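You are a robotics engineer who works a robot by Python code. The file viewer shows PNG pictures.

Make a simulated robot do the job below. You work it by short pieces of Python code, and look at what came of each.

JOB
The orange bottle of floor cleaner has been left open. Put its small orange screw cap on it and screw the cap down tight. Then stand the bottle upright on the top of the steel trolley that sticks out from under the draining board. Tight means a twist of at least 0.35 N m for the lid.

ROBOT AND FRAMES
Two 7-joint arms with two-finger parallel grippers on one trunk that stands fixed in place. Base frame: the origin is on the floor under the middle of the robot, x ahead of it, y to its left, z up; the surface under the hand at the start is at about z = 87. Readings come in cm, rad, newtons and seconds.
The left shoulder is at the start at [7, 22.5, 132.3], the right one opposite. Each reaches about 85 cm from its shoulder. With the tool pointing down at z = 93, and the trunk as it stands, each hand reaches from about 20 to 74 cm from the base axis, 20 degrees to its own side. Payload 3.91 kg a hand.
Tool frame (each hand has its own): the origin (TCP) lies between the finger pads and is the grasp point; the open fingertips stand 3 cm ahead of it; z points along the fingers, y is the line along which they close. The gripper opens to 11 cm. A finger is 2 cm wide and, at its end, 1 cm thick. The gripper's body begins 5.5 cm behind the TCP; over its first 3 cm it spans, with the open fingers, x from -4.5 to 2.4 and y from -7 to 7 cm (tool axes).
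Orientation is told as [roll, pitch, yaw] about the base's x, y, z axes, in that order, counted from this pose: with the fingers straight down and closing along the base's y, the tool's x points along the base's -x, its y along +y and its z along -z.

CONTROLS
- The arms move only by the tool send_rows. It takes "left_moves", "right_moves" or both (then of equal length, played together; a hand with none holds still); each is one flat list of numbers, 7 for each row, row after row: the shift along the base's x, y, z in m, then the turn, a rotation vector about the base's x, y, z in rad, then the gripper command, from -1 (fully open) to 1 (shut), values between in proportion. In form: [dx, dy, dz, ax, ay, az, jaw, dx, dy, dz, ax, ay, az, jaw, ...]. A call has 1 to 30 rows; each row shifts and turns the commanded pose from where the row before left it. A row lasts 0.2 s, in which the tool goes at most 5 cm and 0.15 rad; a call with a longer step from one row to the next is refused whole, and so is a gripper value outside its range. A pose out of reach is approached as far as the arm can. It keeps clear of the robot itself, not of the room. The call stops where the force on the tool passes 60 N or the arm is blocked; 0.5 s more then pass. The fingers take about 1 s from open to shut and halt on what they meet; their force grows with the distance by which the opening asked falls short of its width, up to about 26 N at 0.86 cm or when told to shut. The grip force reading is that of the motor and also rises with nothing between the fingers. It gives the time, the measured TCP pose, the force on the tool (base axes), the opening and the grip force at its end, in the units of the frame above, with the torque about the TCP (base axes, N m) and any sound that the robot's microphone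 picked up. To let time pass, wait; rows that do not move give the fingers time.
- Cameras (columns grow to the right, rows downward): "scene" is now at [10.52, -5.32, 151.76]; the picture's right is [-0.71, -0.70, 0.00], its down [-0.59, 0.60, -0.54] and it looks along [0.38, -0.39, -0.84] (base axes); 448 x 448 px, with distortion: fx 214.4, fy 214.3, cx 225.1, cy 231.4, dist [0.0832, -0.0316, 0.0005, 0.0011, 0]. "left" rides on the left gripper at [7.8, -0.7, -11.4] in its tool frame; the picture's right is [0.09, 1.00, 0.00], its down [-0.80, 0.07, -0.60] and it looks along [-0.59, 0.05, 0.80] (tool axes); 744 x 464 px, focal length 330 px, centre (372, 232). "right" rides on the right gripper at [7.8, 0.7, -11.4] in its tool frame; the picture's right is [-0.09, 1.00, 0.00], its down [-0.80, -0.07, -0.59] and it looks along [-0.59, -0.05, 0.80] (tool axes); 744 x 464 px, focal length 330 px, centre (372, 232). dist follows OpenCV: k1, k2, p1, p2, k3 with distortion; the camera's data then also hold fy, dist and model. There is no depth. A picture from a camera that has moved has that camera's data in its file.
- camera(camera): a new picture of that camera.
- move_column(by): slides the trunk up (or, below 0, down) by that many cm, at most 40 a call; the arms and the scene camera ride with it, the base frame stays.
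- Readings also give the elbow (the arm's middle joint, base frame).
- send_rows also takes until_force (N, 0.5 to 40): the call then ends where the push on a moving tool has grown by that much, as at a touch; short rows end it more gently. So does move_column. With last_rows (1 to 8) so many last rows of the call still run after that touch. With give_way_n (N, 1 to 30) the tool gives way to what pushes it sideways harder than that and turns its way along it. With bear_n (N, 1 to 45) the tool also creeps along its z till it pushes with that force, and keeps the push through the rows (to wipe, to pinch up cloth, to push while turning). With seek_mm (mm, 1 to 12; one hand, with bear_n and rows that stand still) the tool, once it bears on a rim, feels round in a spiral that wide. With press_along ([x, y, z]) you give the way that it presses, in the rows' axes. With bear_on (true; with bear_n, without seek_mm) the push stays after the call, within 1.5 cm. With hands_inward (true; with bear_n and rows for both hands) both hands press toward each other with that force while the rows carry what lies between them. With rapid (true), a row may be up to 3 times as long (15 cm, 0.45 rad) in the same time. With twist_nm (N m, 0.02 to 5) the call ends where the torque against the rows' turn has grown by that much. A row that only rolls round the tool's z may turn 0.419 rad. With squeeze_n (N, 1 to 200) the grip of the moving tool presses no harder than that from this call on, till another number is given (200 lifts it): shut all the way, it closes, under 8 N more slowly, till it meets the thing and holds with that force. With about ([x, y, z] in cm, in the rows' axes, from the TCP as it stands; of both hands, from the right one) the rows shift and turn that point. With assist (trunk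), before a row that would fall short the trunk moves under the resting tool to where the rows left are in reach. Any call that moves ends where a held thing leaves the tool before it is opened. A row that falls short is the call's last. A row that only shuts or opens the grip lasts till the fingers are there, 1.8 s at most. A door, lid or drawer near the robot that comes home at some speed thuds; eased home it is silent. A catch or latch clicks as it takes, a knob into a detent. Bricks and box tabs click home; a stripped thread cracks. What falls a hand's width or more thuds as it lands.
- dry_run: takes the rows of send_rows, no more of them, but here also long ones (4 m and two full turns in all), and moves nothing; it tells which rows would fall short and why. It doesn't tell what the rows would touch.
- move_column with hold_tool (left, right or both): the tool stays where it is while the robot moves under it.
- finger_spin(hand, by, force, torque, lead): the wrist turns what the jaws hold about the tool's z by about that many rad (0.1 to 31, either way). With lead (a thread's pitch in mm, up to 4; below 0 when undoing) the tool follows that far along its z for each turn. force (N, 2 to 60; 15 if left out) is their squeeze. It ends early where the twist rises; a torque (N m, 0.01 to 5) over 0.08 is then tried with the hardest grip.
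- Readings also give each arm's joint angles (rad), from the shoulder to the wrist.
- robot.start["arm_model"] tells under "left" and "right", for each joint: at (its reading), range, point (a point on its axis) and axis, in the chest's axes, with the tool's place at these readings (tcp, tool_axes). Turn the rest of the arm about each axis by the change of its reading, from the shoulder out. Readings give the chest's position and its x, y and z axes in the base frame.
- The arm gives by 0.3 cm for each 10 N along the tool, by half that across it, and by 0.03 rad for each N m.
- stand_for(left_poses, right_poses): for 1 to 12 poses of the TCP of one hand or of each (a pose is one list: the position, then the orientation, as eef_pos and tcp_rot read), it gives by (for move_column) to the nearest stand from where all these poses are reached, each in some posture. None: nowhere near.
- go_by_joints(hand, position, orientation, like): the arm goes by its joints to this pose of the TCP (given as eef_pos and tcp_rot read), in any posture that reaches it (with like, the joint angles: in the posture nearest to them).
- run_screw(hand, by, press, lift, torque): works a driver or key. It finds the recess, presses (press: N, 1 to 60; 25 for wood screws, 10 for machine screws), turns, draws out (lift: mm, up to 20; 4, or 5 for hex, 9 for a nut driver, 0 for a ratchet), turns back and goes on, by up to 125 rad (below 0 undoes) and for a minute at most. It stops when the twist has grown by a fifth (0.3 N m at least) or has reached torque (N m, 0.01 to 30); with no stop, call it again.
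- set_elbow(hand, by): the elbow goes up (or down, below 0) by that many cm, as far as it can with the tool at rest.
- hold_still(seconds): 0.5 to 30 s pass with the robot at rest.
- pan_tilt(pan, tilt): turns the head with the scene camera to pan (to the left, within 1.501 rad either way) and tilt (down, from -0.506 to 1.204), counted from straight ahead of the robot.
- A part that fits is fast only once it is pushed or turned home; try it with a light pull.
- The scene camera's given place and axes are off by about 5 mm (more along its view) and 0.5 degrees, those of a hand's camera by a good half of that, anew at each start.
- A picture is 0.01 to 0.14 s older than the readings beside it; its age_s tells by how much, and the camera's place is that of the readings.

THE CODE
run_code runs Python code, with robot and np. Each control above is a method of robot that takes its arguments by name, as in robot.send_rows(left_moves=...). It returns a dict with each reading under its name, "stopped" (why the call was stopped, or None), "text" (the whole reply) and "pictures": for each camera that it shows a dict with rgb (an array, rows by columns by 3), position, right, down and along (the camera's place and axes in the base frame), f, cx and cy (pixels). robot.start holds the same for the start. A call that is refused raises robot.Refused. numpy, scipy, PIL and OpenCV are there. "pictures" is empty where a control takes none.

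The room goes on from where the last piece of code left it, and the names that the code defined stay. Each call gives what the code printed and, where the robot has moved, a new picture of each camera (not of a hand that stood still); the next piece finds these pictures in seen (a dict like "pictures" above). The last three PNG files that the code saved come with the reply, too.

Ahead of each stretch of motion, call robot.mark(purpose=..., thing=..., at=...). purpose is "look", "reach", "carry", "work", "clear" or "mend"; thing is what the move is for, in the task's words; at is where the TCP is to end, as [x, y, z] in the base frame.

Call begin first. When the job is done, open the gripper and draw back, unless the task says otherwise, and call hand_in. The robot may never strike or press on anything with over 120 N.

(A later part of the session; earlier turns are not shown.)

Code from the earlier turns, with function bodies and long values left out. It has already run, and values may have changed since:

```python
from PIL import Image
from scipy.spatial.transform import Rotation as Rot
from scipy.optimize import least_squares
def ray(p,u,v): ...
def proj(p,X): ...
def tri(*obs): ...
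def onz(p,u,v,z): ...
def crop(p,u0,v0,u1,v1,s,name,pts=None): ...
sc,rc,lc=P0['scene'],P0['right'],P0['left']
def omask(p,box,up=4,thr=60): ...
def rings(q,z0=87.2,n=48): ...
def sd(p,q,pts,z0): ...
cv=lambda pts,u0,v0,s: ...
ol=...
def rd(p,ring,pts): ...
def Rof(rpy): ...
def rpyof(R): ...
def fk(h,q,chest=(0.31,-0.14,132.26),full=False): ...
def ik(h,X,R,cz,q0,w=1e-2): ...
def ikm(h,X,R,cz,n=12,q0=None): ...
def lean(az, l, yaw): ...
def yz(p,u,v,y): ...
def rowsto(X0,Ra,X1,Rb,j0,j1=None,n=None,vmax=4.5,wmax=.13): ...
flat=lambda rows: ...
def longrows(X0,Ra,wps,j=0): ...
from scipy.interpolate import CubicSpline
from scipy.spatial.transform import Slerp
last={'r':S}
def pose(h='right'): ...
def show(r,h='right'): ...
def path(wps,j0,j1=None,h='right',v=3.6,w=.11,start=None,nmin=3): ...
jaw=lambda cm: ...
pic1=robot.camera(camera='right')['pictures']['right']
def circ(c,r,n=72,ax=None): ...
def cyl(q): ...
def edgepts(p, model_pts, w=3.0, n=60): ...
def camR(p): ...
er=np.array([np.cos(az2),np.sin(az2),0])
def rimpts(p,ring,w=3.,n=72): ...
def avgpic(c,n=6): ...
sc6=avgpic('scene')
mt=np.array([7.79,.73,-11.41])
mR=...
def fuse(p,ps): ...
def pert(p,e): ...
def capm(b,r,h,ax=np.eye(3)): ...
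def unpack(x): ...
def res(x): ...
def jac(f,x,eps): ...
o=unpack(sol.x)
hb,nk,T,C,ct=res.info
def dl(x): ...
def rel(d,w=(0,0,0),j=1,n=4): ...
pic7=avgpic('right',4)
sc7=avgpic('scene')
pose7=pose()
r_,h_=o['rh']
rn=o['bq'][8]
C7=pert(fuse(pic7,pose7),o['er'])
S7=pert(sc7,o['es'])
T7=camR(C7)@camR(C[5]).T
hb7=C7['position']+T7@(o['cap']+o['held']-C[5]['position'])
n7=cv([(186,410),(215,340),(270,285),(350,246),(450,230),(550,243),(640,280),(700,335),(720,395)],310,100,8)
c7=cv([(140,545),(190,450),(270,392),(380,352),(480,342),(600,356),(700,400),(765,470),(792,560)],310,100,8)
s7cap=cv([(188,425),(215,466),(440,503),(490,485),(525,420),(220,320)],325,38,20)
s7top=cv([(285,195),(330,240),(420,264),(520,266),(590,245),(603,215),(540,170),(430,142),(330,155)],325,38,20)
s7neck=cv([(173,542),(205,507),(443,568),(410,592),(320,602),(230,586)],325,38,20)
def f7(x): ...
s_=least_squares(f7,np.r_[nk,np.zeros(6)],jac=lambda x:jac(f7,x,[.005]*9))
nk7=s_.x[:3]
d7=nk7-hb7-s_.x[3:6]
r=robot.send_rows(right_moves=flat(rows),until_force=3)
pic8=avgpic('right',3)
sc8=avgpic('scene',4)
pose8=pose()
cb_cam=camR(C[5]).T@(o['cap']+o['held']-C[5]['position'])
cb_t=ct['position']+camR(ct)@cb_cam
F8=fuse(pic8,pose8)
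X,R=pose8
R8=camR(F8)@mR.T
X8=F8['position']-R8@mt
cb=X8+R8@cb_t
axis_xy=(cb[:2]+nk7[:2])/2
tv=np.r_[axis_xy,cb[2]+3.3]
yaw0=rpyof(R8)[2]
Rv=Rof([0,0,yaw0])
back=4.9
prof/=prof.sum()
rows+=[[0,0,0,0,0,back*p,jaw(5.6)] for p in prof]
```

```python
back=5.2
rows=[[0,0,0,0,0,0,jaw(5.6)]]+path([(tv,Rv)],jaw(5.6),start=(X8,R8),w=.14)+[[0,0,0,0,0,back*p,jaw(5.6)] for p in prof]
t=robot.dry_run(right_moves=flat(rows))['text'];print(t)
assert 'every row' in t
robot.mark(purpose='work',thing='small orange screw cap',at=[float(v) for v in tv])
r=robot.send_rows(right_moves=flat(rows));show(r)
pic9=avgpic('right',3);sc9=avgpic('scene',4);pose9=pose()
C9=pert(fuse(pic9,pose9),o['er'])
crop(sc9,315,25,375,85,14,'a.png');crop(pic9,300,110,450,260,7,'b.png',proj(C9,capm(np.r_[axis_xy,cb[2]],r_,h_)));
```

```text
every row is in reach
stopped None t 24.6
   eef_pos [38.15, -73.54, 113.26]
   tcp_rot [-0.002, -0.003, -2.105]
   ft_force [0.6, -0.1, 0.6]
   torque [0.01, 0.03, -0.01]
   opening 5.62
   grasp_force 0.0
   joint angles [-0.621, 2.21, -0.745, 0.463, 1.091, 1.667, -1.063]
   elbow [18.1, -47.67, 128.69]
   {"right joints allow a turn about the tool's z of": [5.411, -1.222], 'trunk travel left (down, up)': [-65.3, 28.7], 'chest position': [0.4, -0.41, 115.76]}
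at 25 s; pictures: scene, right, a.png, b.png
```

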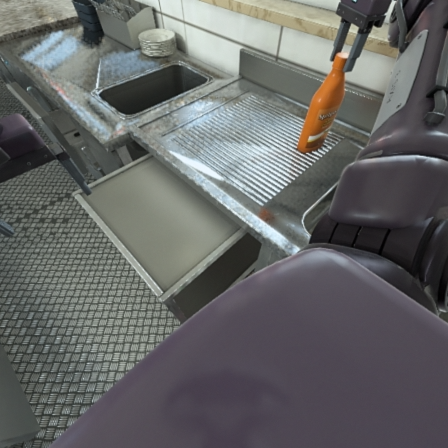

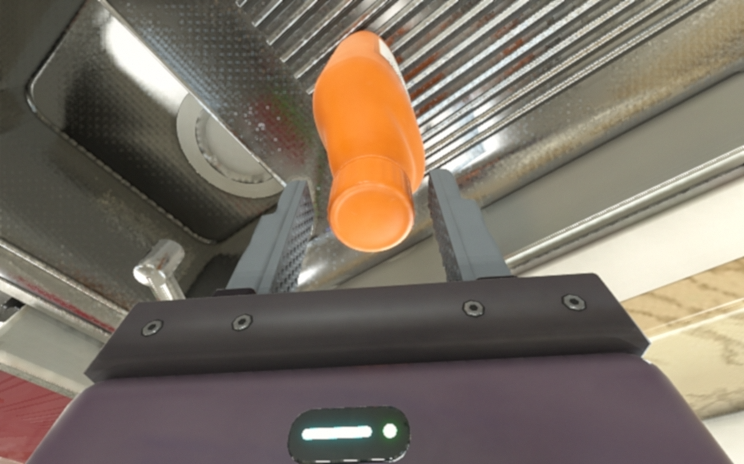

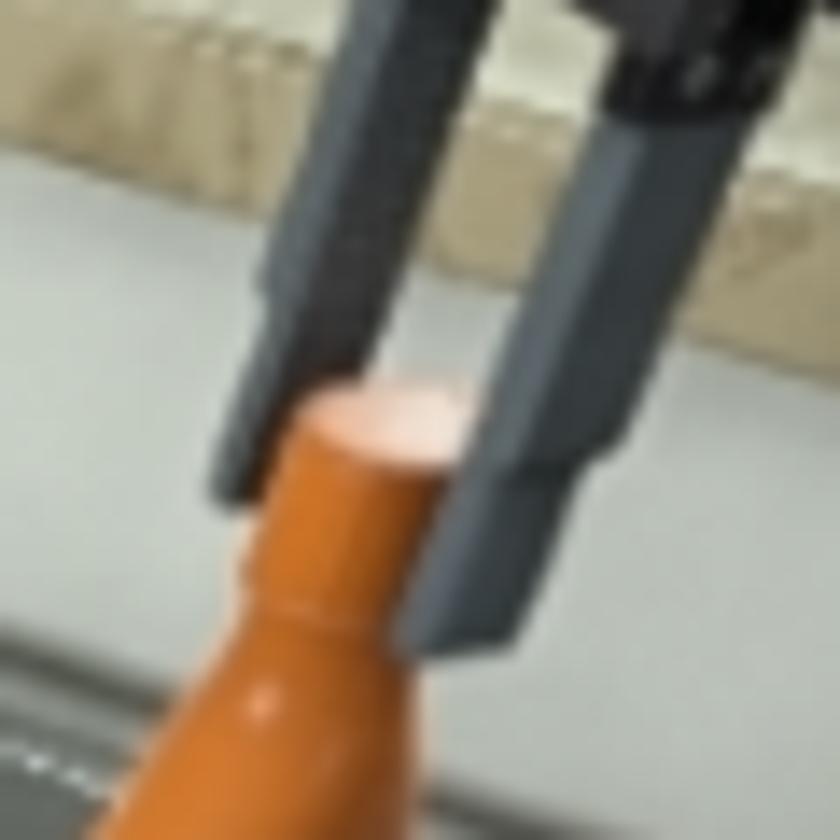

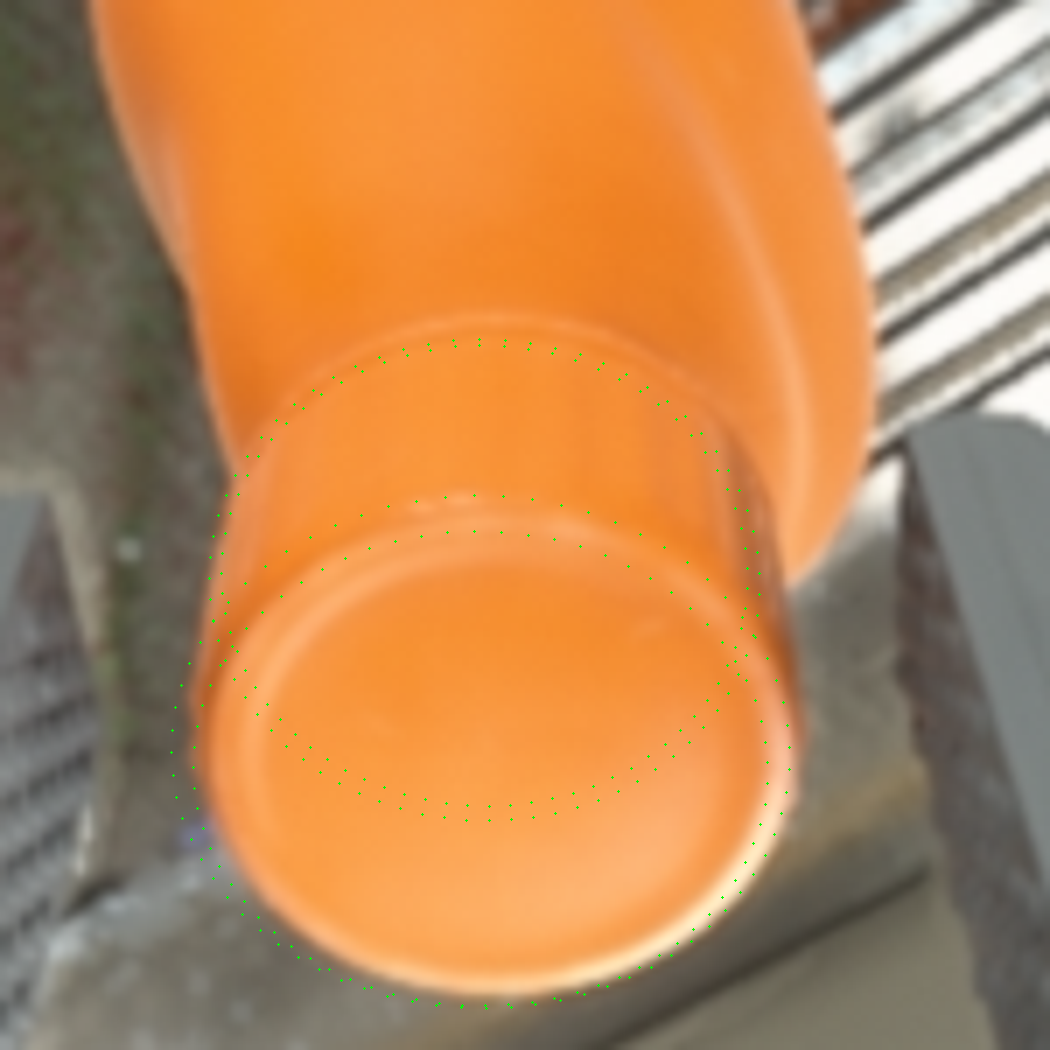

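```python
o9=cv([(232,480),(205,620),(190,720),(205,830),(270,920),(380,978),(500,996),(620,975),(720,915),(785,825),(803,730),(790,600),(765,490),(700,395),(600,335),(500,314),(400,328),(310,378)],300,110,7)
dn=np.diag([1,-1,-1.])
f9=lambda x:np.r_[rd(ct,capm(x,r_,h_,dn),o9)/.4,(x[2]-3.3)/.1]
s_=least_squares(f9,[0.01,0.01,3.3],jac=lambda x:jac(f9,x,[.005]*3));print(s_.x,np.std(s_.fun))
X,R=pose9;print('base offset',R@np.r_[s_.x[:2],0],'reading offset',axis_xy-X[:2])
off9=R@np.r_[s_.x[:2],0]
```

```text
[0.072 0.077 3.183] 1.121964481031132
base offset [ 0.103  0.023 -0.   ] reading offset [-0.108 -0.046]
at 25 s; pictures: none, as the robot has not moved
```

```python
r=robot.send_rows(right_moves=[0,0,0,0,0,0,1],squeeze_n=200);show(r)
z_start=r['right_eef_pos'][2]
rows=[[0,0,0,0,0,0,1]]*2+[[0,0,0,0,0,-.15,1]]+[[0,0,0,0,0,-.28,1]]*18
r=robot.send_rows(right_moves=flat(rows),bear_n=15,twist_nm=.2);show(r)
pic10=avgpic('right',2);sc10=avgpic('scene',4);pose10=pose()
Image.fromarray(np.hstack([crop(p,285,25,375,165,6,None) for p in (sc9,sc10)])).save('a.png')
```

```text
stopped None t 26.5
   eef_pos [38.13, -73.57, 113.23]
   tcp_rot [-0.002, -0.001, -2.105]
   ft_force [0.0, -0.5, -1.7]
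   torque [0.03, -0.05, -0.02]
   opening 3.83
   grasp_force 25.7
   joint angles [-0.62, 2.21, -0.747, 0.463, 1.093, 1.667, -1.063]
   elbow [18.01, -47.66, 128.57]
   {"right joints allow a turn about the tool's z of": [5.411, -1.222], 'trunk travel left (down, up)': [-65.3, 28.7], 'chest position': [0.56, -0.37, 115.74]}
stopped stopped in row 21 (right hand): the torque grew by the amount asked; the commanded pose is now the measured one t 31.4
   eef_pos [38.15, -73.49, 112.9]
   tcp_rot [0.0, -0.007, -0.933]
   ft_force [-0.4, 1.1, 2.3]
   torque [0.07, 0.03, -0.06]
   opening 3.83
   grasp_force 25.6
   joint angles [-0.749, 2.405, -0.604, 0.574, -1.011, 1.552, 2.15]
   elbow [22.93, -43.38, 130.73]
   {"right joints allow a turn about the tool's z of": [0.349, -6.283], 'trunk travel left (down, up)': [-65.3, 28.7], 'chest position': [0.37, -0.27, 115.71], 'stopped in row 21 (right hand)': 'the torque grew by the amount asked; the commanded pose is now the measured one'}
at 31 s; pictures: scene, right, a.png
```

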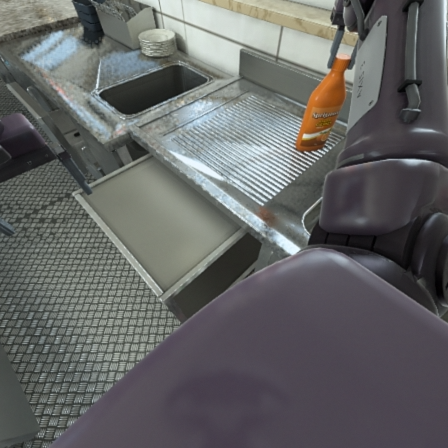

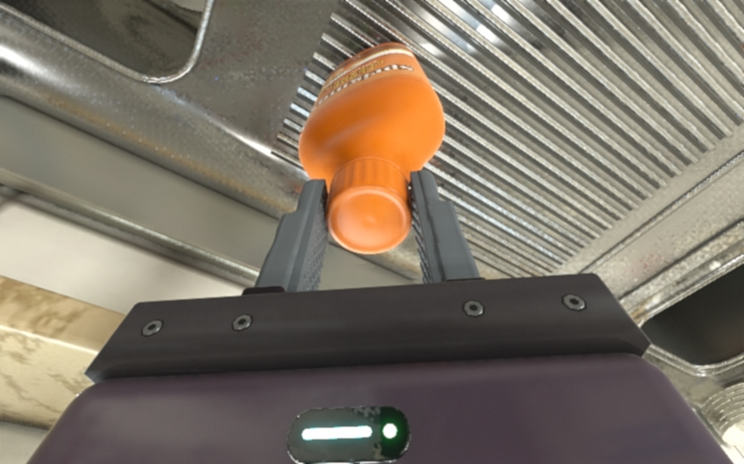

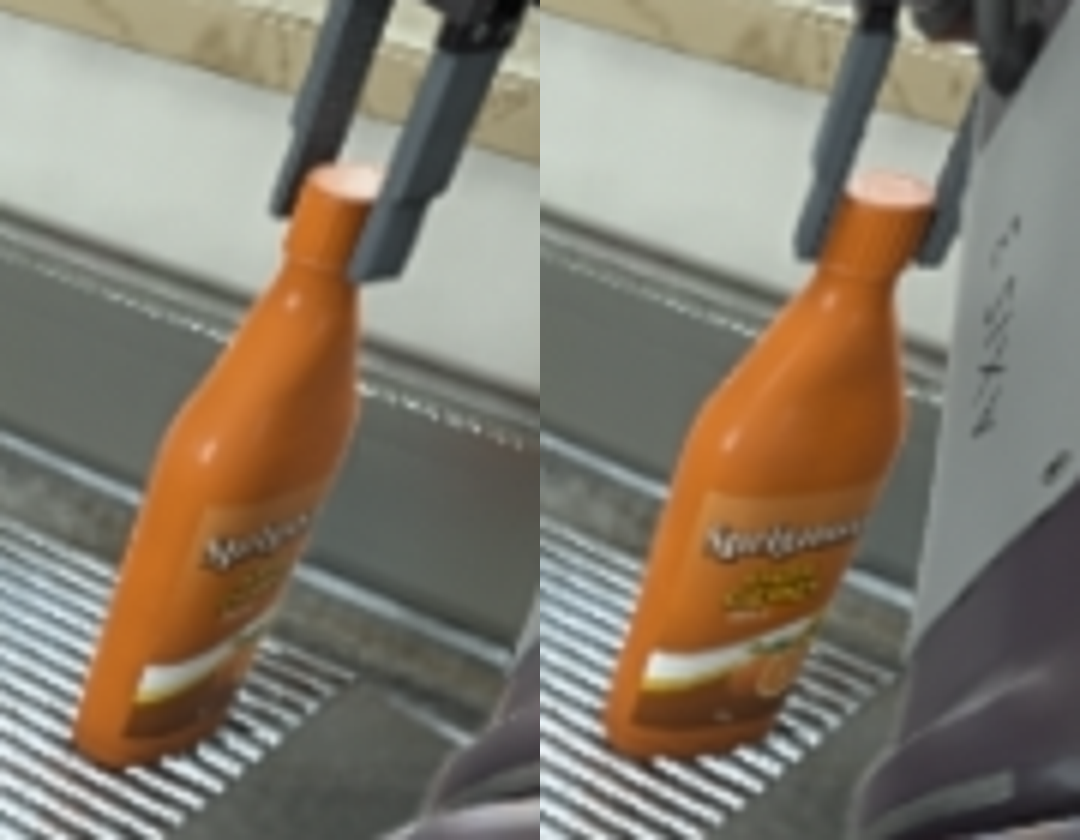

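```python
C10=pert(fuse(pic10,pose10),o['er']);S10=pert(sc10,o['es']);S9=pert(sc9,o['es'])
crop(pic10,280,30,470,200,6,'a.png');crop(pic9,290,20,450,210,5,'b.png');crop(sc10,285,50,360,160,9,'c.png');
```

```text
at 31 s; pictures: a.png, b.png, c.png
```

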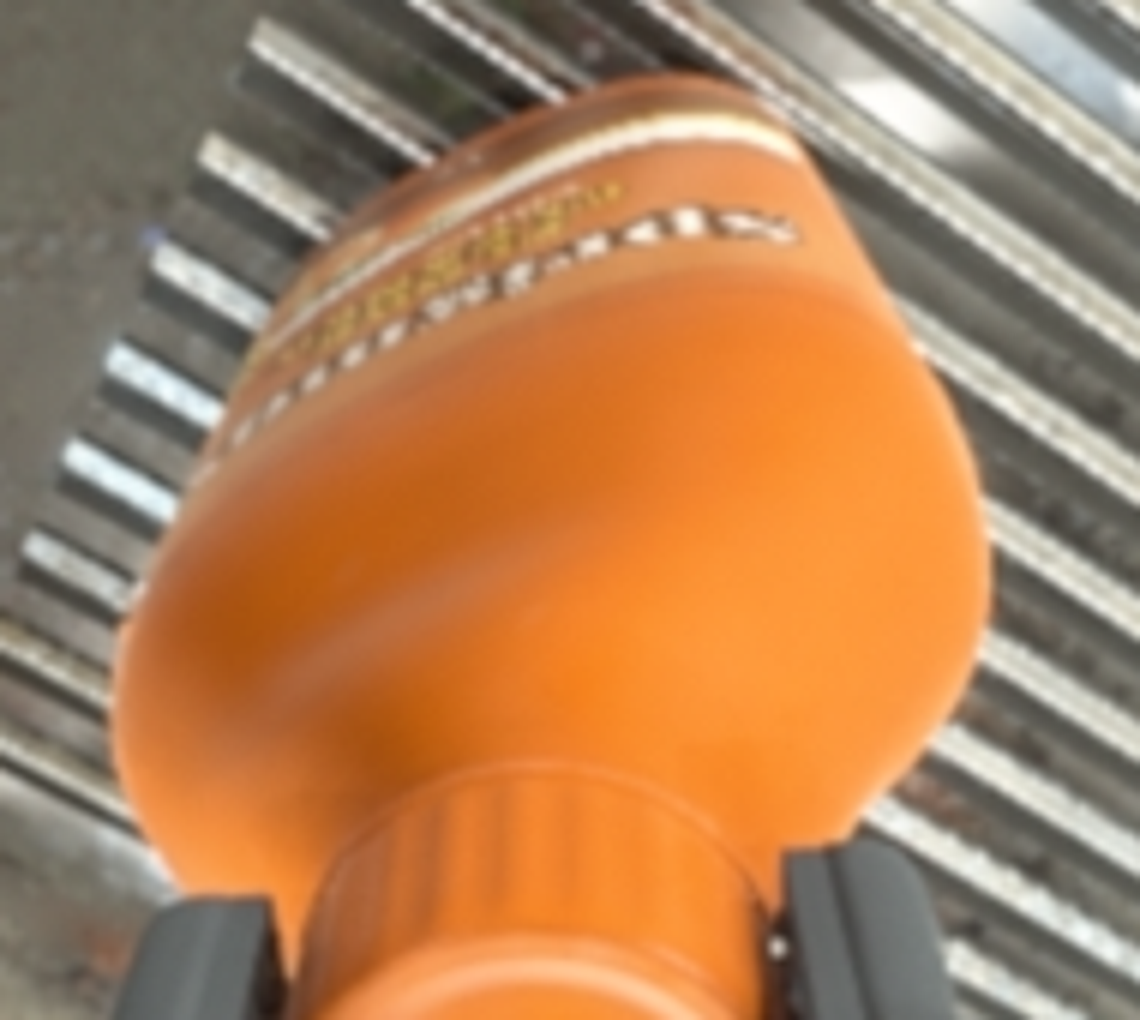

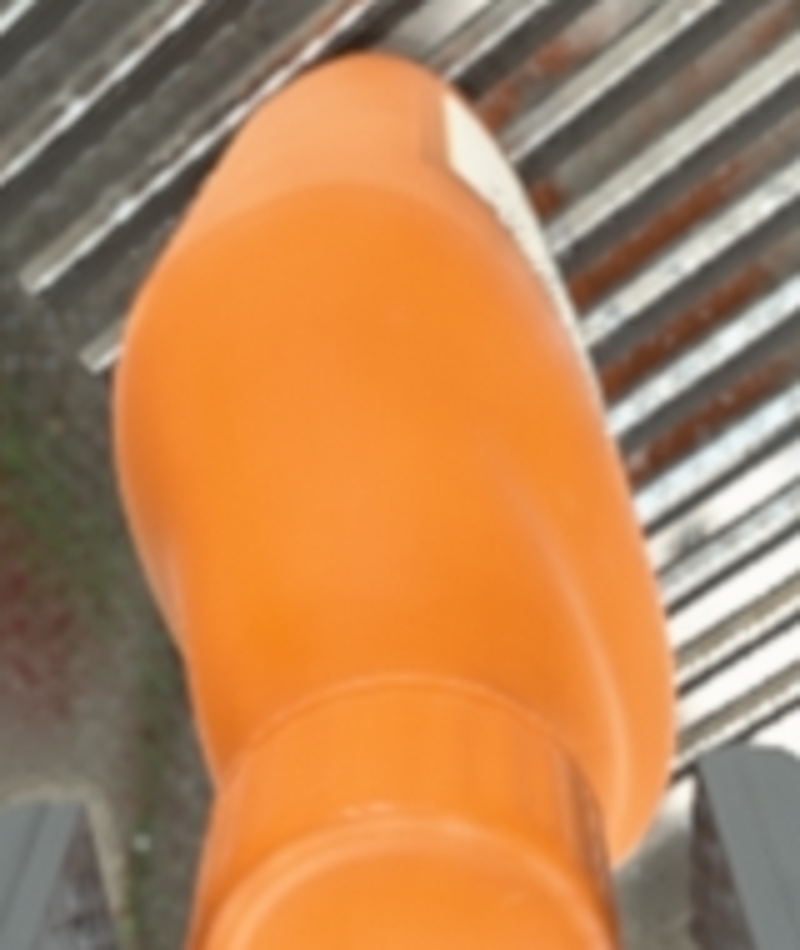

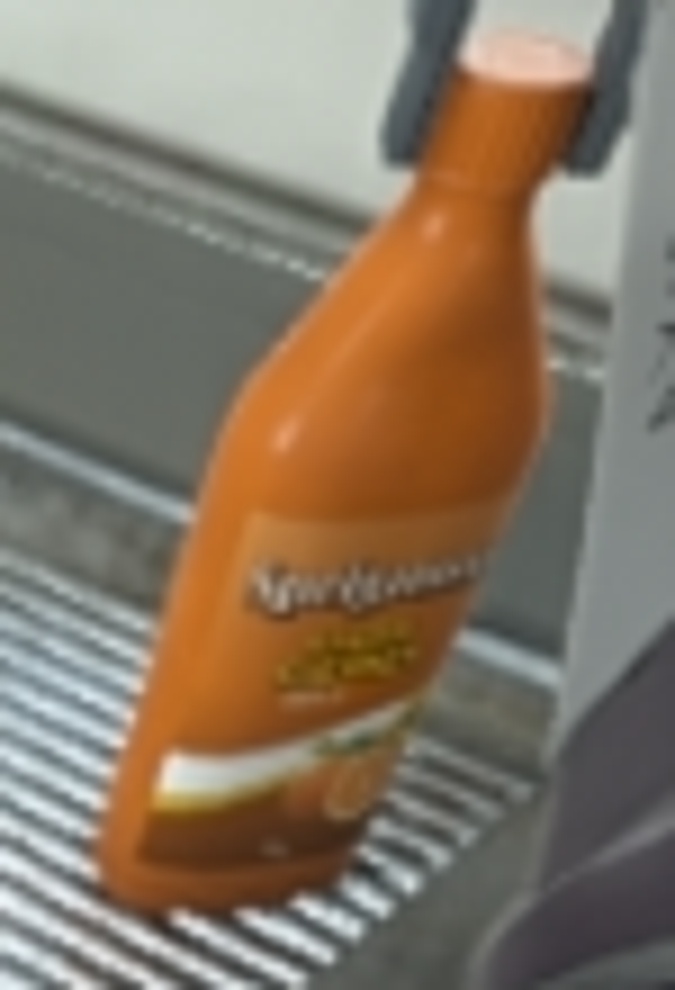

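```python
b10=cv([(180,885),(135,810),(112,710),(130,610),(175,515),(240,370),(300,275),(370,198),(470,135),(570,95),(670,72),(740,88),(800,140),(880,280),(950,400),(988,520),(985,630),(945,720),(865,815)],280,30,6)
b9=cv([(215,780),(185,655),(140,550),(115,430),(125,330),(180,235),(240,130),(300,75),(365,53),(420,66),(490,130),(550,260),(610,430),(655,570),(675,690),(662,800),(620,862)],290,20,5)
bs10=cv([(410,195),(330,285),(250,375),(215,450),(170,590),(130,740),(98,860),(115,900),(170,913),(270,900),(345,860),(410,740),(470,600),(535,450),(548,380),(530,220)],285,50,9)
def fb(x):
    a,b,hs,hn,y9,y10,z0=x[:7]
    q9=[*(axis_xy+x[7:9]),y9,a,b,hs,hn,23.3,1.66];q10=[*(axis_xy+x[9:11]),y10,a,b,hs,hn,23.3,1.66]
    return np.r_[sd(C9,q9,b9,z0),sd(C10,q10,b10,z0),2*sd(S10,q10,bs10+x[11:13],z0),sd(C[0],q9,ol[:19],z0),x[7:11]/.1,x[11:13]/.5,(z0-86.95)/.15]
xb=least_squares(fb,[5.2,3,16,22,1.3,.95,86.95,0,0,0,0,0,0],jac=lambda x:jac(fb,x,[.01]*13),loss='soft_l1');print(xb.x,np.std(xb.fun))
ba,bb,bhs,_,_,byaw,bz0=xb.x[:7]
crop(pic10,280,30,470,200,6,'a.png',np.vstack([proj(C10,x) for x in rings([*(axis_xy+xb.x[9:11]),byaw,ba,bb,bhs,xb.x[3],23.3,1.66],bz0)]));
E1=pert(pic1,o['er'])
print('trolley rim corner',tri((C[0],1077/2,113/2),(E1,1177/2,152/2)),tri((C[0],1077/2,113/2),(E1,1177/2,152/2),(pert(sc,o['es']),522/3,943/3)))
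print('tray corner',tri((C[0],1056/2,137/2),(E1,1143/2,182/2),(pert(sc,o['es']),529/3,920/3)))
print('far rim',tri((C[0],1001/2,543/2),(pert(lc,o['el']),683/2,472/2),(pert(sc,o['es']),296/3,667/3)))
for z in (87,88,89,90): print(z,onz(C[0],765/2,300/2,z),onz(pert(lc,o['el']),290/2,200/2,z),onz(E1,762/2,300/2,z))
Image.fromarray(sc6['rgb']).resize((1344,1344),Image.LANCZOS).save('b.png')
```

```text
[ 5.143  3.245 15.701 21.677  1.389  0.927 87.243  0.108  0.004  0.057  0.139  0.056  0.158] 1.2252096133301802
trolley rim corner (array([32.329, -5.238, 80.67 ]), [0.01, 0.01]) (array([32.701, -4.851, 80.081]), [0.27, 0.23, 0.49])
tray corner (array([34.261, -6.662, 80.338]), [0.13, 0.16, 0.19])
far rim (array([83.38 , -4.666, 80.1  ]), [0.33, 0.35, 0.59])
87 [ 44.266 -33.351  87.   ] [ 55.735 -33.497  87.   ] [ 37.521 -33.389  87.   ]
88 [ 43.853 -33.348  88.   ] [ 55.417 -32.868  88.   ] [ 37.111 -33.382  88.   ]
89 [ 43.441 -33.345  89.   ] [ 55.099 -32.239  89.   ] [ 36.7   -33.375  89.   ]
90 [ 43.028 -33.342  90.   ] [ 54.78 -31.61  90.  ] [ 36.29  -33.368  90.   ]
at 31 s; pictures: a.png, b.png
```

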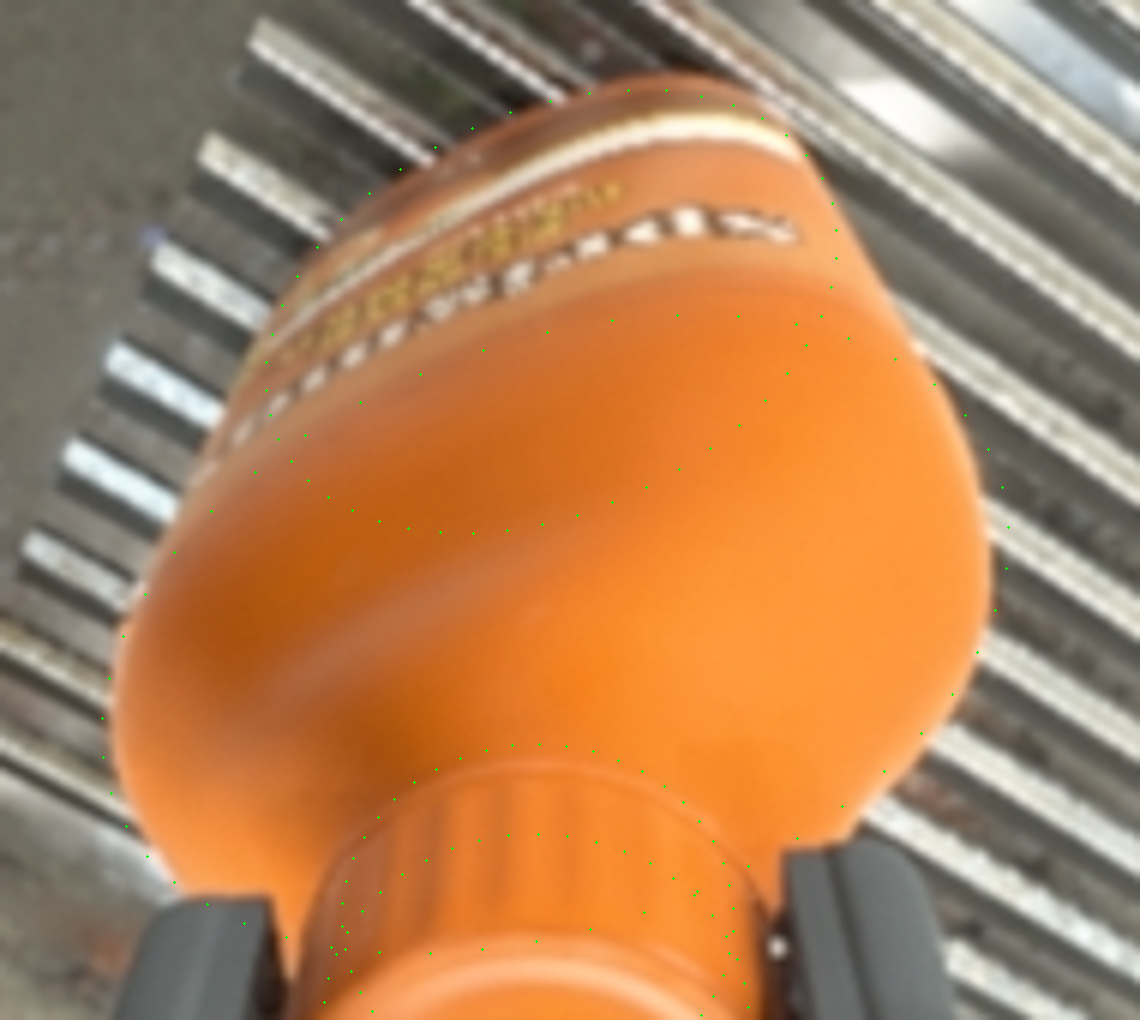

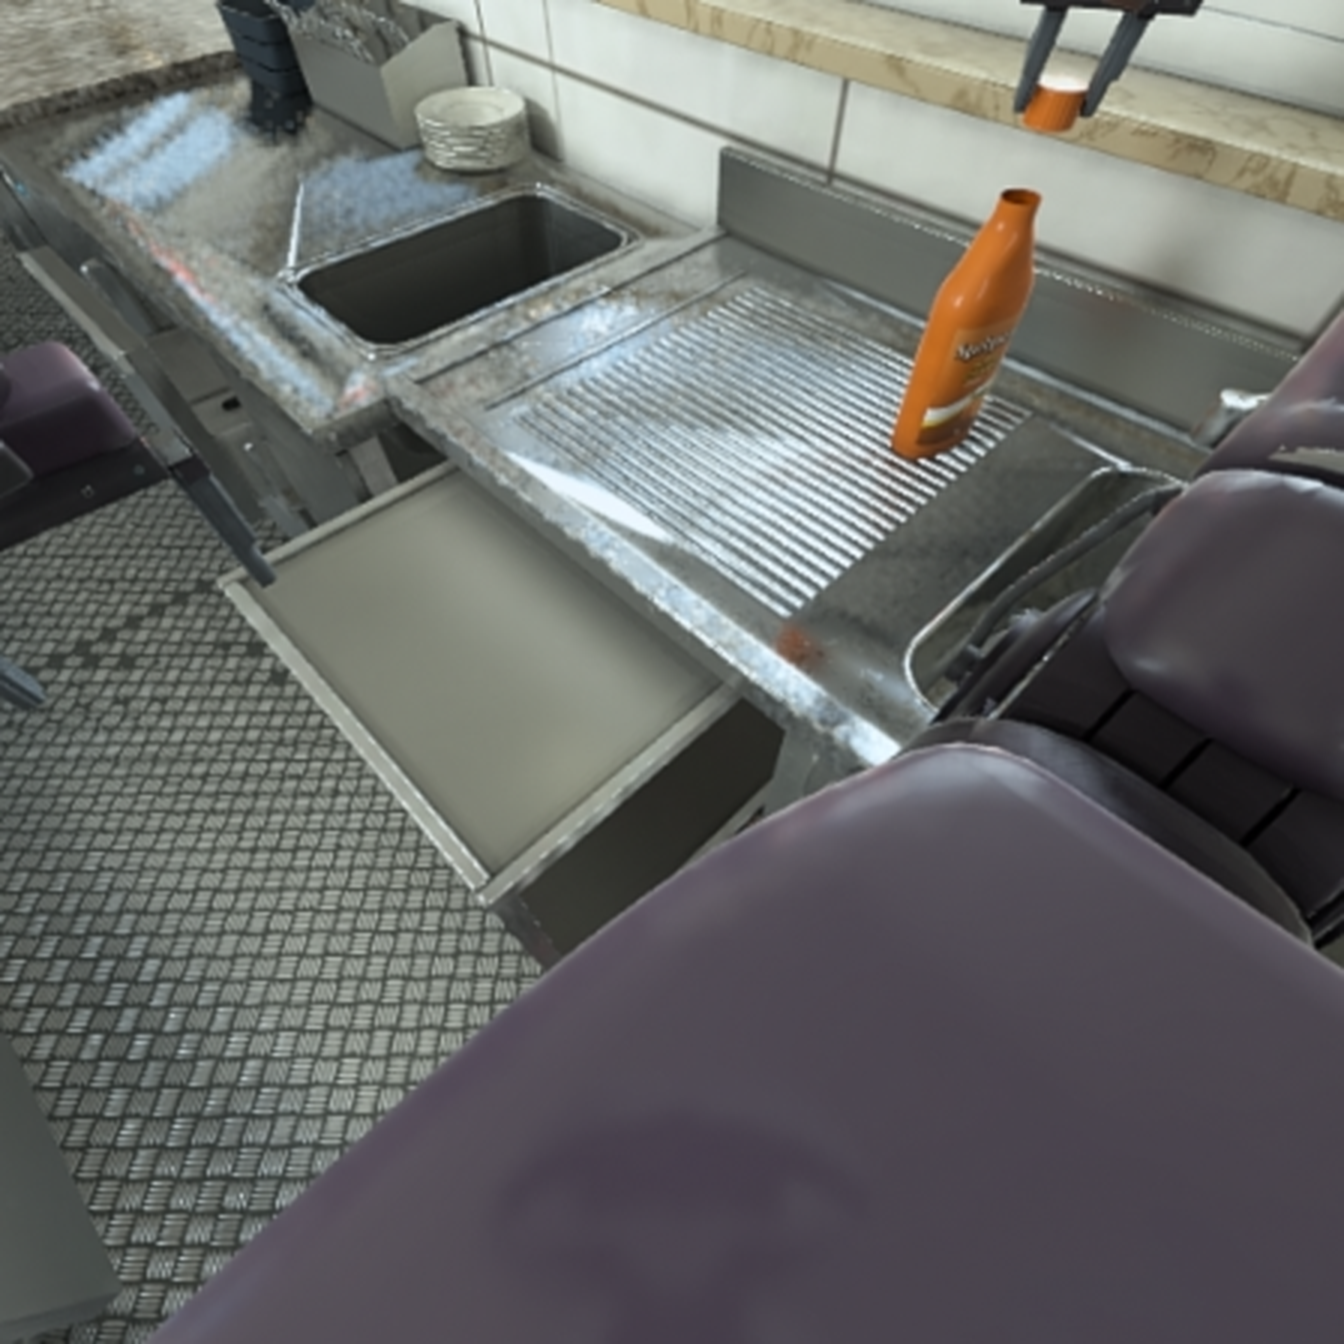

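```python
def resample(wps,j0,j1,h,n,start=None):
    Xs,Rs=pose(h) if start is None else start
    Xs=[Xs]+[np.array(x,float) for x,_ in wps];Rs=Rot.from_matrix([Rs]+[R for _,R in wps])
    seg=[max(np.linalg.norm(Xs[i+1]-Xs[i])/3.6,(Rs[i+1]*Rs[i].inv()).magnitude()/.11,1e-3) for i in range(len(wps))]
    T=np.r_[0,np.cumsum(seg)];cs=CubicSpline(T,Xs,bc_type='natural');sl=Slerp(T,Rs)
    vel=np.minimum(1,np.minimum(np.arange(1,n+1),np.arange(n,0,-1))/4.)
    s=np.clip(np.r_[0,np.cumsum(vel)]/vel.sum()*T[-1],0,T[-1]);P=cs(s);Q=sl(s)
    return [[*((P[i+1]-P[i])/100),*(Q[i+1]*Q[i].inv()).as_rotvec(),j0+(j1-j0)*(i+1)/n] for i in range(n)]
XR,RR=pose('right');XL,RL=pose('left');yr=rpyof(RR)[2]
B=np.array([55.,-19.]);zb=91.
def plan(phi):
    D=phi+np.pi-byaw;dr=np.array([np.cos(phi),np.sin(phi),0])
    wr=[([38.8,-70.5,115.6],Rof([0,0,yr+.06*D])),([42.5,-60,117.3],Rof([0,0,yr+.27*D])),([51,-38,117.4],Rof([0,0,yr+.7*D])),([*B,zb+25.8],Rof([0,0,yr+D]))]
    RLg=lean(phi,np.pi/2,phi);g=np.r_[B,zb+9.5]-.8*dr
    return wr,RLg,g,dr,D
for phi in (-.9,-.75,-.6,-.45,-.3):
    wr,RLg,g,dr,D=plan(phi)
    rr=resample(wr,1,1,'right',24);ll=resample([(g-11.5*dr,RLg)],-1,-1,'left',24)
    rr+=[[0]*6+[1]]+[[0,0,0,0,0,-.4,1]]*3;ll+=[[*(dr*.115),0,0,0,-1]]+[[0]*6+[-1]]*3
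    print(phi,round(D,2),robot.dry_run(right_moves=flat(rr),left_moves=flat(ll))['text'])
```

```text
-0.9 1.31 right hand would fall short: row 5, 6, 7, 8, 9, 10, 11, 12, 13, 14, 15, 16, 17, 18, 19, 20, 21, 22, 23, 24, 25, 26, 27, 28 (row 5: joint 2 at its end (1 is at the shoulder); short by 1.7 cm and 0.035 rad; another posture of the arm reaches the last pose; with assist the robot looks for a place from which the rows are in reach)
-0.75 1.46 right hand would fall short: row 5, 6, 7, 8, 9, 10, 11, 12, 13, 14, 15, 16, 17, 18, 19, 20, 21, 22, 23, 24, 25, 26, 27, 28 (row 5: joint 2 at its end (1 is at the shoulder); short by 1.7 cm and 0.052 rad; another posture of the arm reaches the last pose; with assist the robot looks for a place from which the rows are in reach)
-0.6 1.61 left hand would fall short: row 9, 10, 11 (row 9: joint 5, 7 at its end (1 is at the shoulder); short by 0.5 cm and 0.035 rad; another posture of the arm reaches the last pose; with assist the robot looks for a place from which the rows are in reach)
right hand would fall short: row 5, 6, 7, 8, 9, 10, 11, 12, 13, 14, 15, 16, 17, 18, 19, 20, 21, 22, 23, 24, 25, 26, 27, 28 (row 5: joint 2 at its end (1 is at the shoulder); short by 1.7 cm and 0.052 rad; another posture of the arm reaches the last pose; with assist the robot looks for a place from which the rows are in reach)
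-0.45 1.76 left hand would fall short: row 7, 8, 9, 10, 11, 12, 13, 14, 15, 16, 17, 18, 19, 20, 21, 22, 23, 24 (row 7: joint 5, 7 at its end (1 is at the shoulder); short by 0.9 cm and 0.087 rad; another posture of the arm reaches the last pose; with assist the robot looks for a place from which the rows are in reach)
right hand would fall short: row 5, 6, 7, 8, 9, 10, 11, 12, 13, 14, 15, 16, 17, 18, 19, 20, 21, 22, 23, 24, 25, 26, 27, 28 (row 5: joint 2 at its end (1 is at the shoulder); short by 1.8 cm and 0.052 rad; another posture of the arm reaches the last pose; with assist the robot looks for a place from which the rows are in reach)
-0.3 1.91 left hand would fall short: row 6, 7, 8, 9, 10, 11, 12, 13, 14, 15, 16, 17, 18, 19, 20, 21, 22, 23, 24, 25 (row 6: joint 5, 7 at its end (1 is at the shoulder); short by 0.8 cm and 0.07 rad; another posture of the arm reaches the last pose; with assist the robot looks for a place from which the rows are in reach)
right hand would fall short: row 5, 6, 7, 8, 9, 10, 11, 12, 13, 14, 15, 16, 17, 18, 19, 20, 21, 22, 23, 24, 25, 26, 27, 28 (row 5: joint 2 at its end (1 is at the shoulder); short by 2.1 cm and 0.07 rad; another posture of the arm reaches the last pose; with assist the robot looks for a place from which the rows are in reach)
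at 31 s; pictures: scene
```

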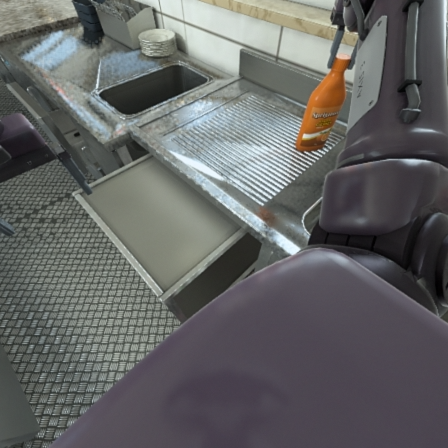

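```python
def plan(phi,B,zb,k,lift=4.5):
    # k: trunk raised by k in all (emulated by lowering the targets)
    D=phi+np.pi-byaw;dr=np.array([np.cos(phi),np.sin(phi),0]);u=np.array([0,0,k])
    wr=[(np.array([B[0]*.5+38.15*.5+1,B[1]*.5-73.5*.5,112.9+lift])-u,Rof([0,0,yr+.5*D])),(np.array([*B,zb+25.8])-u,Rof([0,0,yr+D]))]
    RLg=lean(phi,np.pi/2,phi);g=np.r_[B,zb+9.5]-.8*dr-u
    return wr,RLg,g,dr,D
for k in (4.5,10,16):
  for Bx in (44,48,52):
    for phi in (-.8,):
        wr,RLg,g,dr,D=plan(phi,[Bx,-20.5],91,k)
        rr=resample(wr,1,1,'right',24);ll=resample([(g-11.5*dr,RLg)],-1,-1,'left',24)
        rr+=[[0]*6+[1]]+[[0,0,0,0,0,-.3,1]]*3+[[0,0,-.115,0,0,0,1]];ll+=[[*(dr*.115),0,0,0,-1]]+[[0]*6+[-1]]*3+[[*(-dr*.115),0,0,0,-1]]
        print(k,Bx,phi,round(D,2),robot.dry_run(right_moves=flat(rr),left_moves=flat(ll))['text'].replace('; with assist the robot looks for a place from which the rows are in reach',''))
```

```text
4.5 44 -0.8 1.41 left hand would fall short: row 7, 8, 9, 10, 11, 12, 21, 22, 23, 24, 25, 26, 27, 28, 29 (row 7: joint 5, 7 at its end (1 is at the shoulder); short by 0.6 cm and 0.035 rad; another posture of the arm reaches the last pose)
right hand would fall short: row 29 (row 29: joint 5, 7 at its end (1 is at the shoulder); short by 7.8 cm and 0.0 rad; the last pose is in reach with the trunk moved by 5.0 cm)
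4.5 48 -0.8 1.41 right hand would fall short: row 23, 24, 25, 26, 27, 28 (row 23: joint 2, 5 at its end (1 is at the shoulder); short by 1.3 cm and 0.035 rad; another posture of the arm reaches the last pose)
4.5 52 -0.8 1.41 right hand would fall short: row 20, 21, 22, 23, 24, 25, 26, 27, 28, 29 (row 20: joint 2, 5 at its end (1 is at the shoulder); short by 1.8 cm and 0.052 rad; another posture of the arm reaches the last pose)
10 44 -0.8 1.41 left hand would fall short: row 7, 8, 9, 10, 11, 20, 21, 22, 23, 24, 25, 26, 27, 28, 29 (row 7: joint 5, 7 at its end (1 is at the shoulder); short by 0.7 cm and 0.035 rad; another posture of the arm reaches the last pose)
right hand would fall short: row 29 (row 29: joint 5, 7 at its end (1 is at the shoulder); short by 11.2 cm and 0.035 rad; another posture of the arm reaches the last pose)
10 48 -0.8 1.41 every row is in reach
10 52 -0.8 1.41 right hand would fall short: row 23, 24, 25, 26, 27, 28 (row 23: joint 2, 5 at its end (1 is at the shoulder); short by 0.8 cm and 0.017 rad; another posture of the arm reaches the last pose)
16 44 -0.8 1.41 left hand would fall short: row 7, 8, 9, 10, 19, 20, 21, 22, 23, 24, 25, 26, 27, 28, 29 (row 7: joint 5, 7 at its end (1 is at the shoulder); short by 1.5 cm and 0.087 rad; another posture of the arm reaches the last pose)
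right hand would fall short: row 28, 29 (row 28: joint 5, 7 at its end (1 is at the shoulder); short by 0.1 cm and 0.07 rad; another posture of the arm reaches the last pose)
16 48 -0.8 1.41 right hand would fall short: row 29 (row 29: joint 1, 7 at its end (1 is at the shoulder); short by 2.9 cm and 0.0 rad; another posture of the arm reaches the last pose)
16 52 -0.8 1.41 every row is in reach
at 31 s; pictures: scene
```

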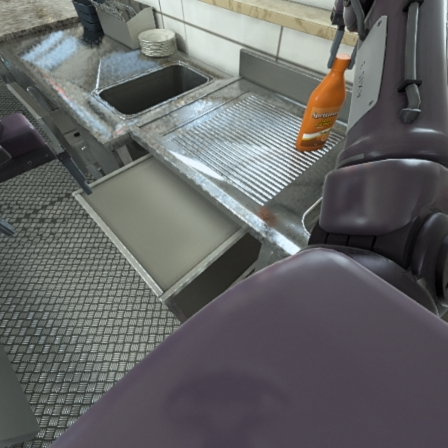

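```python
robot.mark(purpose='carry',thing='orange bottle of floor cleaner',at=[48.5,-20.5,113.0])
r=robot.move_column(by=6);show(r)
XR,RR=pose('right');XL,RL=pose('left');yr=rpyof(RR)[2];yr=(yr-.933)/2
def plan(phi,B,zb):
    D=phi+np.pi-byaw;dr=np.array([np.cos(phi),np.sin(phi),0])
    wr=[([43.5,-52,XR[2]-.5],Rof([0,0,yr+.42*D])),([B[0]-.8,-28,XR[2]-1.8],Rof([0,0,yr+.86*D])),([*B,zb+25.8],Rof([0,0,yr+D]))]
    RLg=lean(phi,np.pi/2,phi);g=np.r_[B,zb+9.5]-.8*dr
    return wr,RLg,g,dr,D
for Bx in (48,49.5):
    for phi in (-.9,-.8,-.7):
        wr,RLg,g,dr,D=plan(phi,[Bx,-20.5],87)
        rr=resample(wr,1,1,'right',23);ll=resample([(g-11.5*dr,RLg)],-1,-1,'left',23)
        rr+=[[0]*6+[1]]+[[0,0,0,0,0,-.3,1]]*3+[[0,0,-.075,0,0,0,1]];ll+=[[*(dr*.115),0,0,0,-1]]+[[0]*6+[-1]]*3+[[*(-dr*.115),0,0,0,-1]]
        print(Bx,phi,round(D,2),robot.dry_run(right_moves=flat(rr),left_moves=flat(ll))['text'].replace('; with assist the robot looks for a place from which the rows are in reach',''))
```

```text
stopped None t 32.8
   eef_pos [38.19, -73.68, 118.66]
   tcp_rot [-0.002, -0.004, -0.931]
   ft_force [-0.8, -0.4, -8.7]
   torque [-0.01, -0.01, -0.02]
   opening 3.83
   grasp_force 25.5
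   joint angles [-0.744, 2.407, -0.599, 0.583, -1.028, 1.539, 2.135]
   elbow [22.74, -43.62, 136.58]
   {'trunk travel left (down, up)': [-71.3, 22.7], 'chest position': [0.62, -0.58, 121.66]}
48 -0.9 1.31 right hand would fall short: row 28 (row 28: joint 5, 7 at its end (1 is at the shoulder); short by 7.3 cm and 0.035 rad; another posture of the arm reaches the last pose)
48 -0.8 1.41 every row is in reach
48 -0.7 1.51 left hand would fall short: row 7, 8, 9, 10, 11, 20, 21, 22, 23, 24, 25, 26, 27, 28 (row 7: joint 5, 7 at its end (1 is at the shoulder); short by 1.3 cm and 0.087 rad; another posture of the arm reaches the last pose)
49.5 -0.9 1.31 right hand would fall short: row 28 (row 28: joint 2, 5, 7 at its end (1 is at the shoulder); short by 7.1 cm and 0.0 rad; another posture of the arm reaches the last pose)
49.5 -0.8 1.41 every row is in reach
49.5 -0.7 1.51 left hand would fall short: row 7, 8, 9, 10, 20, 21, 22, 23, 24, 25, 26, 27, 28 (row 7: joint 5, 7 at its end (1 is at the shoulder); short by 0.7 cm and 0.035 rad; another posture of the arm reaches the last pose)
at 33 s; pictures: scene, right, left
```

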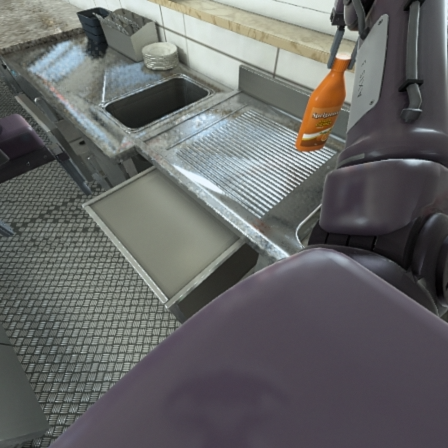

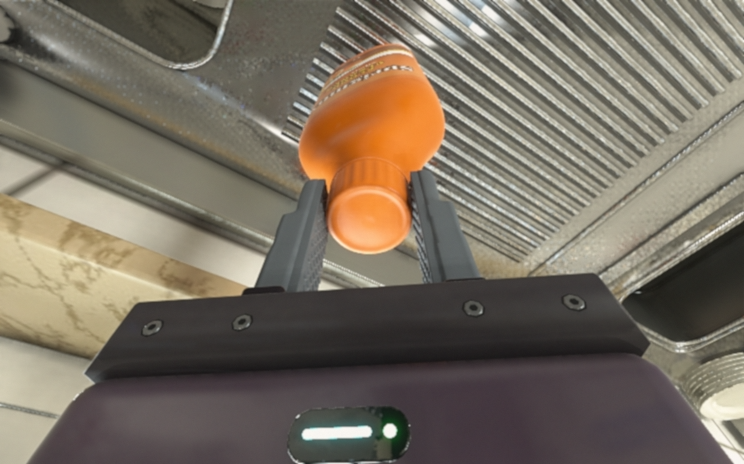

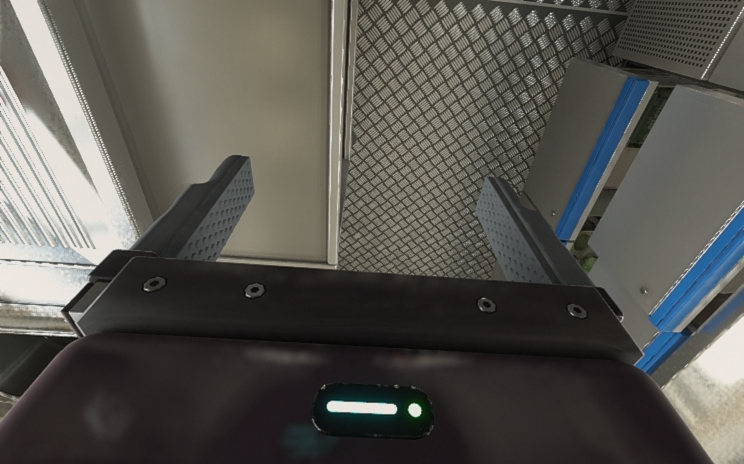

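```python
print('cabinet',tri((rc,1425/2,168/2),(lc,1223/2,138/2)),tri((rc,1300/2,437/2),(lc,1103/2,443/2)))
print('cabinet2',tri((lc,1270/2,590/2),(seen['left'],659,327)))
phi=-.82;B=[49,-20.5]
wr,RLg,g,dr,D=plan(phi,B,87)
rr=resample(wr,1,1,'right',23);ll=resample([(g-11.5*dr,RLg)],-1,-1,'left',23)
print(robot.dry_run(right_moves=flat(rr+[[0]*6+[1]]+[[0,0,0,0,0,-.3,1]]*3+[[0,0,-.075,0,0,0,1]]),left_moves=flat(ll+[[*(dr*.115),0,0,0,-1]]+[[0]*6+[-1]]*3+[[*(-dr*.115),0,0,0,-1]]))['text'])
q_=np.array(last['r']['left_joint angles']);X,R=XL.copy(),RL.copy();Xr=XR.copy()
for i,(a,b) in enumerate(zip(ll,rr)):
    X=X+np.array(a[:3])*100;R=Rot.from_rotvec(a[3:6]).as_matrix()@R;Xr=Xr+np.array(b[:3])*100
    q_,e1,e2=ik('left',X,R,121.7,q_,w=.05)
    tipd=min(np.linalg.norm((X+R@[0,s*6.5,3]-Xr)[:2]) for s in (-1,1))
    if i%2==0: print(i,q_.round(2),round(e1,2),fk('left',q_,(.3,-.14,121.7),True)[2][3].round(0),'R',Xr.round(1),'tip-bottle',round(tipd,1))
```

```text
cabinet (array([50.84, 60.4 , 45.43]), [0.01, 0.01]) (array([105.44 ,  72.77 ,  33.774]), [0.36, 0.36])
cabinet2 (array([103.626,  78.962,  72.432]), [0.45, 0.45])
every row is in reach
0 [ 2.28  0.08 -1.9   1.41 -1.44  0.73  2.83] 0.0 [ 30.  23. 141.] R [ 38.4 -73.  118.6] tip-bottle 65.7
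2 [ 2.26  0.15 -1.84  1.55 -1.35  0.59  2.93] 0.0 [ 30.  25. 140.] R [ 39.2 -69.7 118.4] tip-bottle 61.5
4 [ 2.16  0.24 -1.72  1.73 -1.33  0.32  2.99] 0.0 [ 32.  28. 138.] R [ 40.5 -64.4 118.2] tip-bottle 54.8
6 [ 1.95  0.31 -1.54  1.87 -1.4  -0.    2.99] 0.0 [ 34.  30. 133.] R [ 41.8 -59.  118. ] tip-bottle 48.1
8 [ 1.85  0.35 -1.52  2.01 -1.34 -0.24  2.99] 0.0 [ 35.  31. 130.] R [ 43.1 -53.5 118.1] tip-bottle 41.4
10 [ 1.8   0.38 -1.58  2.12 -1.22 -0.48  2.95] 0.0 [ 35.  32. 128.] R [ 44.4 -48.  118.4] tip-bottle 34.8
12 [ 1.73  0.41 -1.68  2.2  -1.03 -0.73  2.81] 0.0 [ 35.  33. 126.] R [ 45.6 -42.4 118.7] tip-bottle 28.4
14 [ 1.74  0.44 -1.9   2.25 -0.57 -0.94  2.48] 0.0 [ 35.  34. 126.] R [ 46.7 -36.9 118.7] tip-bottle 22.4
16 [ 1.98  0.2  -2.39  2.23  0.22 -1.06  2.2 ] 0.0 [ 35.  27. 132.] R [ 47.7 -31.6 118. ] tip-bottle 17.1
18 [ 1.7   0.14 -2.56  2.11  1.08 -1.    1.35] 0.0 [ 37.  26. 124.] R [ 48.4 -26.5 116.2] tip-bottle 13.1
20 [ 1.48  0.13 -2.56  1.98  1.33 -0.81  1.02] 0.0 [ 37.  25. 117.] R [ 48.8 -22.3 113.9] tip-bottle 11.4
22 [ 1.41  0.13 -2.56  1.92  1.38 -0.72  0.95] 0.0 [ 36.  25. 115.] R [ 49.  -20.5 112.8] tip-bottle 11.3
at 33 s; pictures: scene
```

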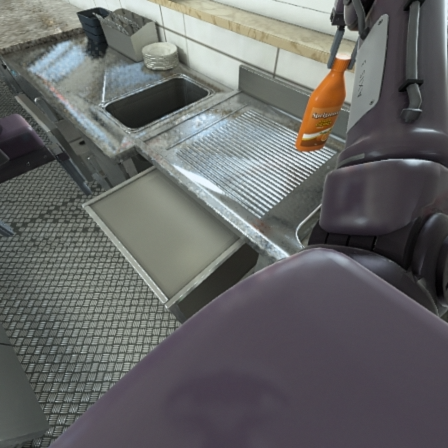

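```python
robot.mark(purpose='carry',thing='orange bottle of floor cleaner',at=[49,-20.5,112.8])
r=robot.send_rows(right_moves=flat(rr),left_moves=flat(ll));show(r);show(r,'left')
```

```text
stopped None t 39.0
   eef_pos [49.07, -20.39, 112.86]
   tcp_rot [0.005, -0.003, 0.456]
   ft_force [-0.5, 0.4, -8.0]
   torque [0.0, 0.01, -0.02]
   opening 3.83
   grasp_force 25.7
   joint angles [-0.7, 2.548, 0.93, 1.724, -1.384, 0.667, 2.08]
   elbow [24.38, -37.76, 140.96]
   {"left joints allow a turn about the tool's z of": [3.84, -3.142], "right joints allow a turn about the tool's z of": [0.873, -5.061], 'trunk travel left (down, up)': [-71.3, 22.7], 'chest position': [0.6, -0.16, 121.68]}
stopped None t 39.0
   eef_pos [40.36, -11.09, 96.48]
   tcp_rot [3.046, -1.568, 2.41]
   ft_force [-0.1, -0.2, -0.3]
   torque [-0.01, 0.03, 0.02]
   opening 11.03
   grasp_force 0.1
   joint angles [1.379, 0.169, -2.536, 1.951, 1.388, -0.679, 0.895]
   elbow [35.81, 26.38, 114.52]
   {"left joints allow a turn about the tool's z of": [3.84, -3.142], "right joints allow a turn about the tool's z of": [0.873, -5.061], 'trunk travel left (down, up)': [-71.3, 22.7], 'chest position': [0.6, -0.16, 121.68]}
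at 39 s; pictures: scene, right, left
```

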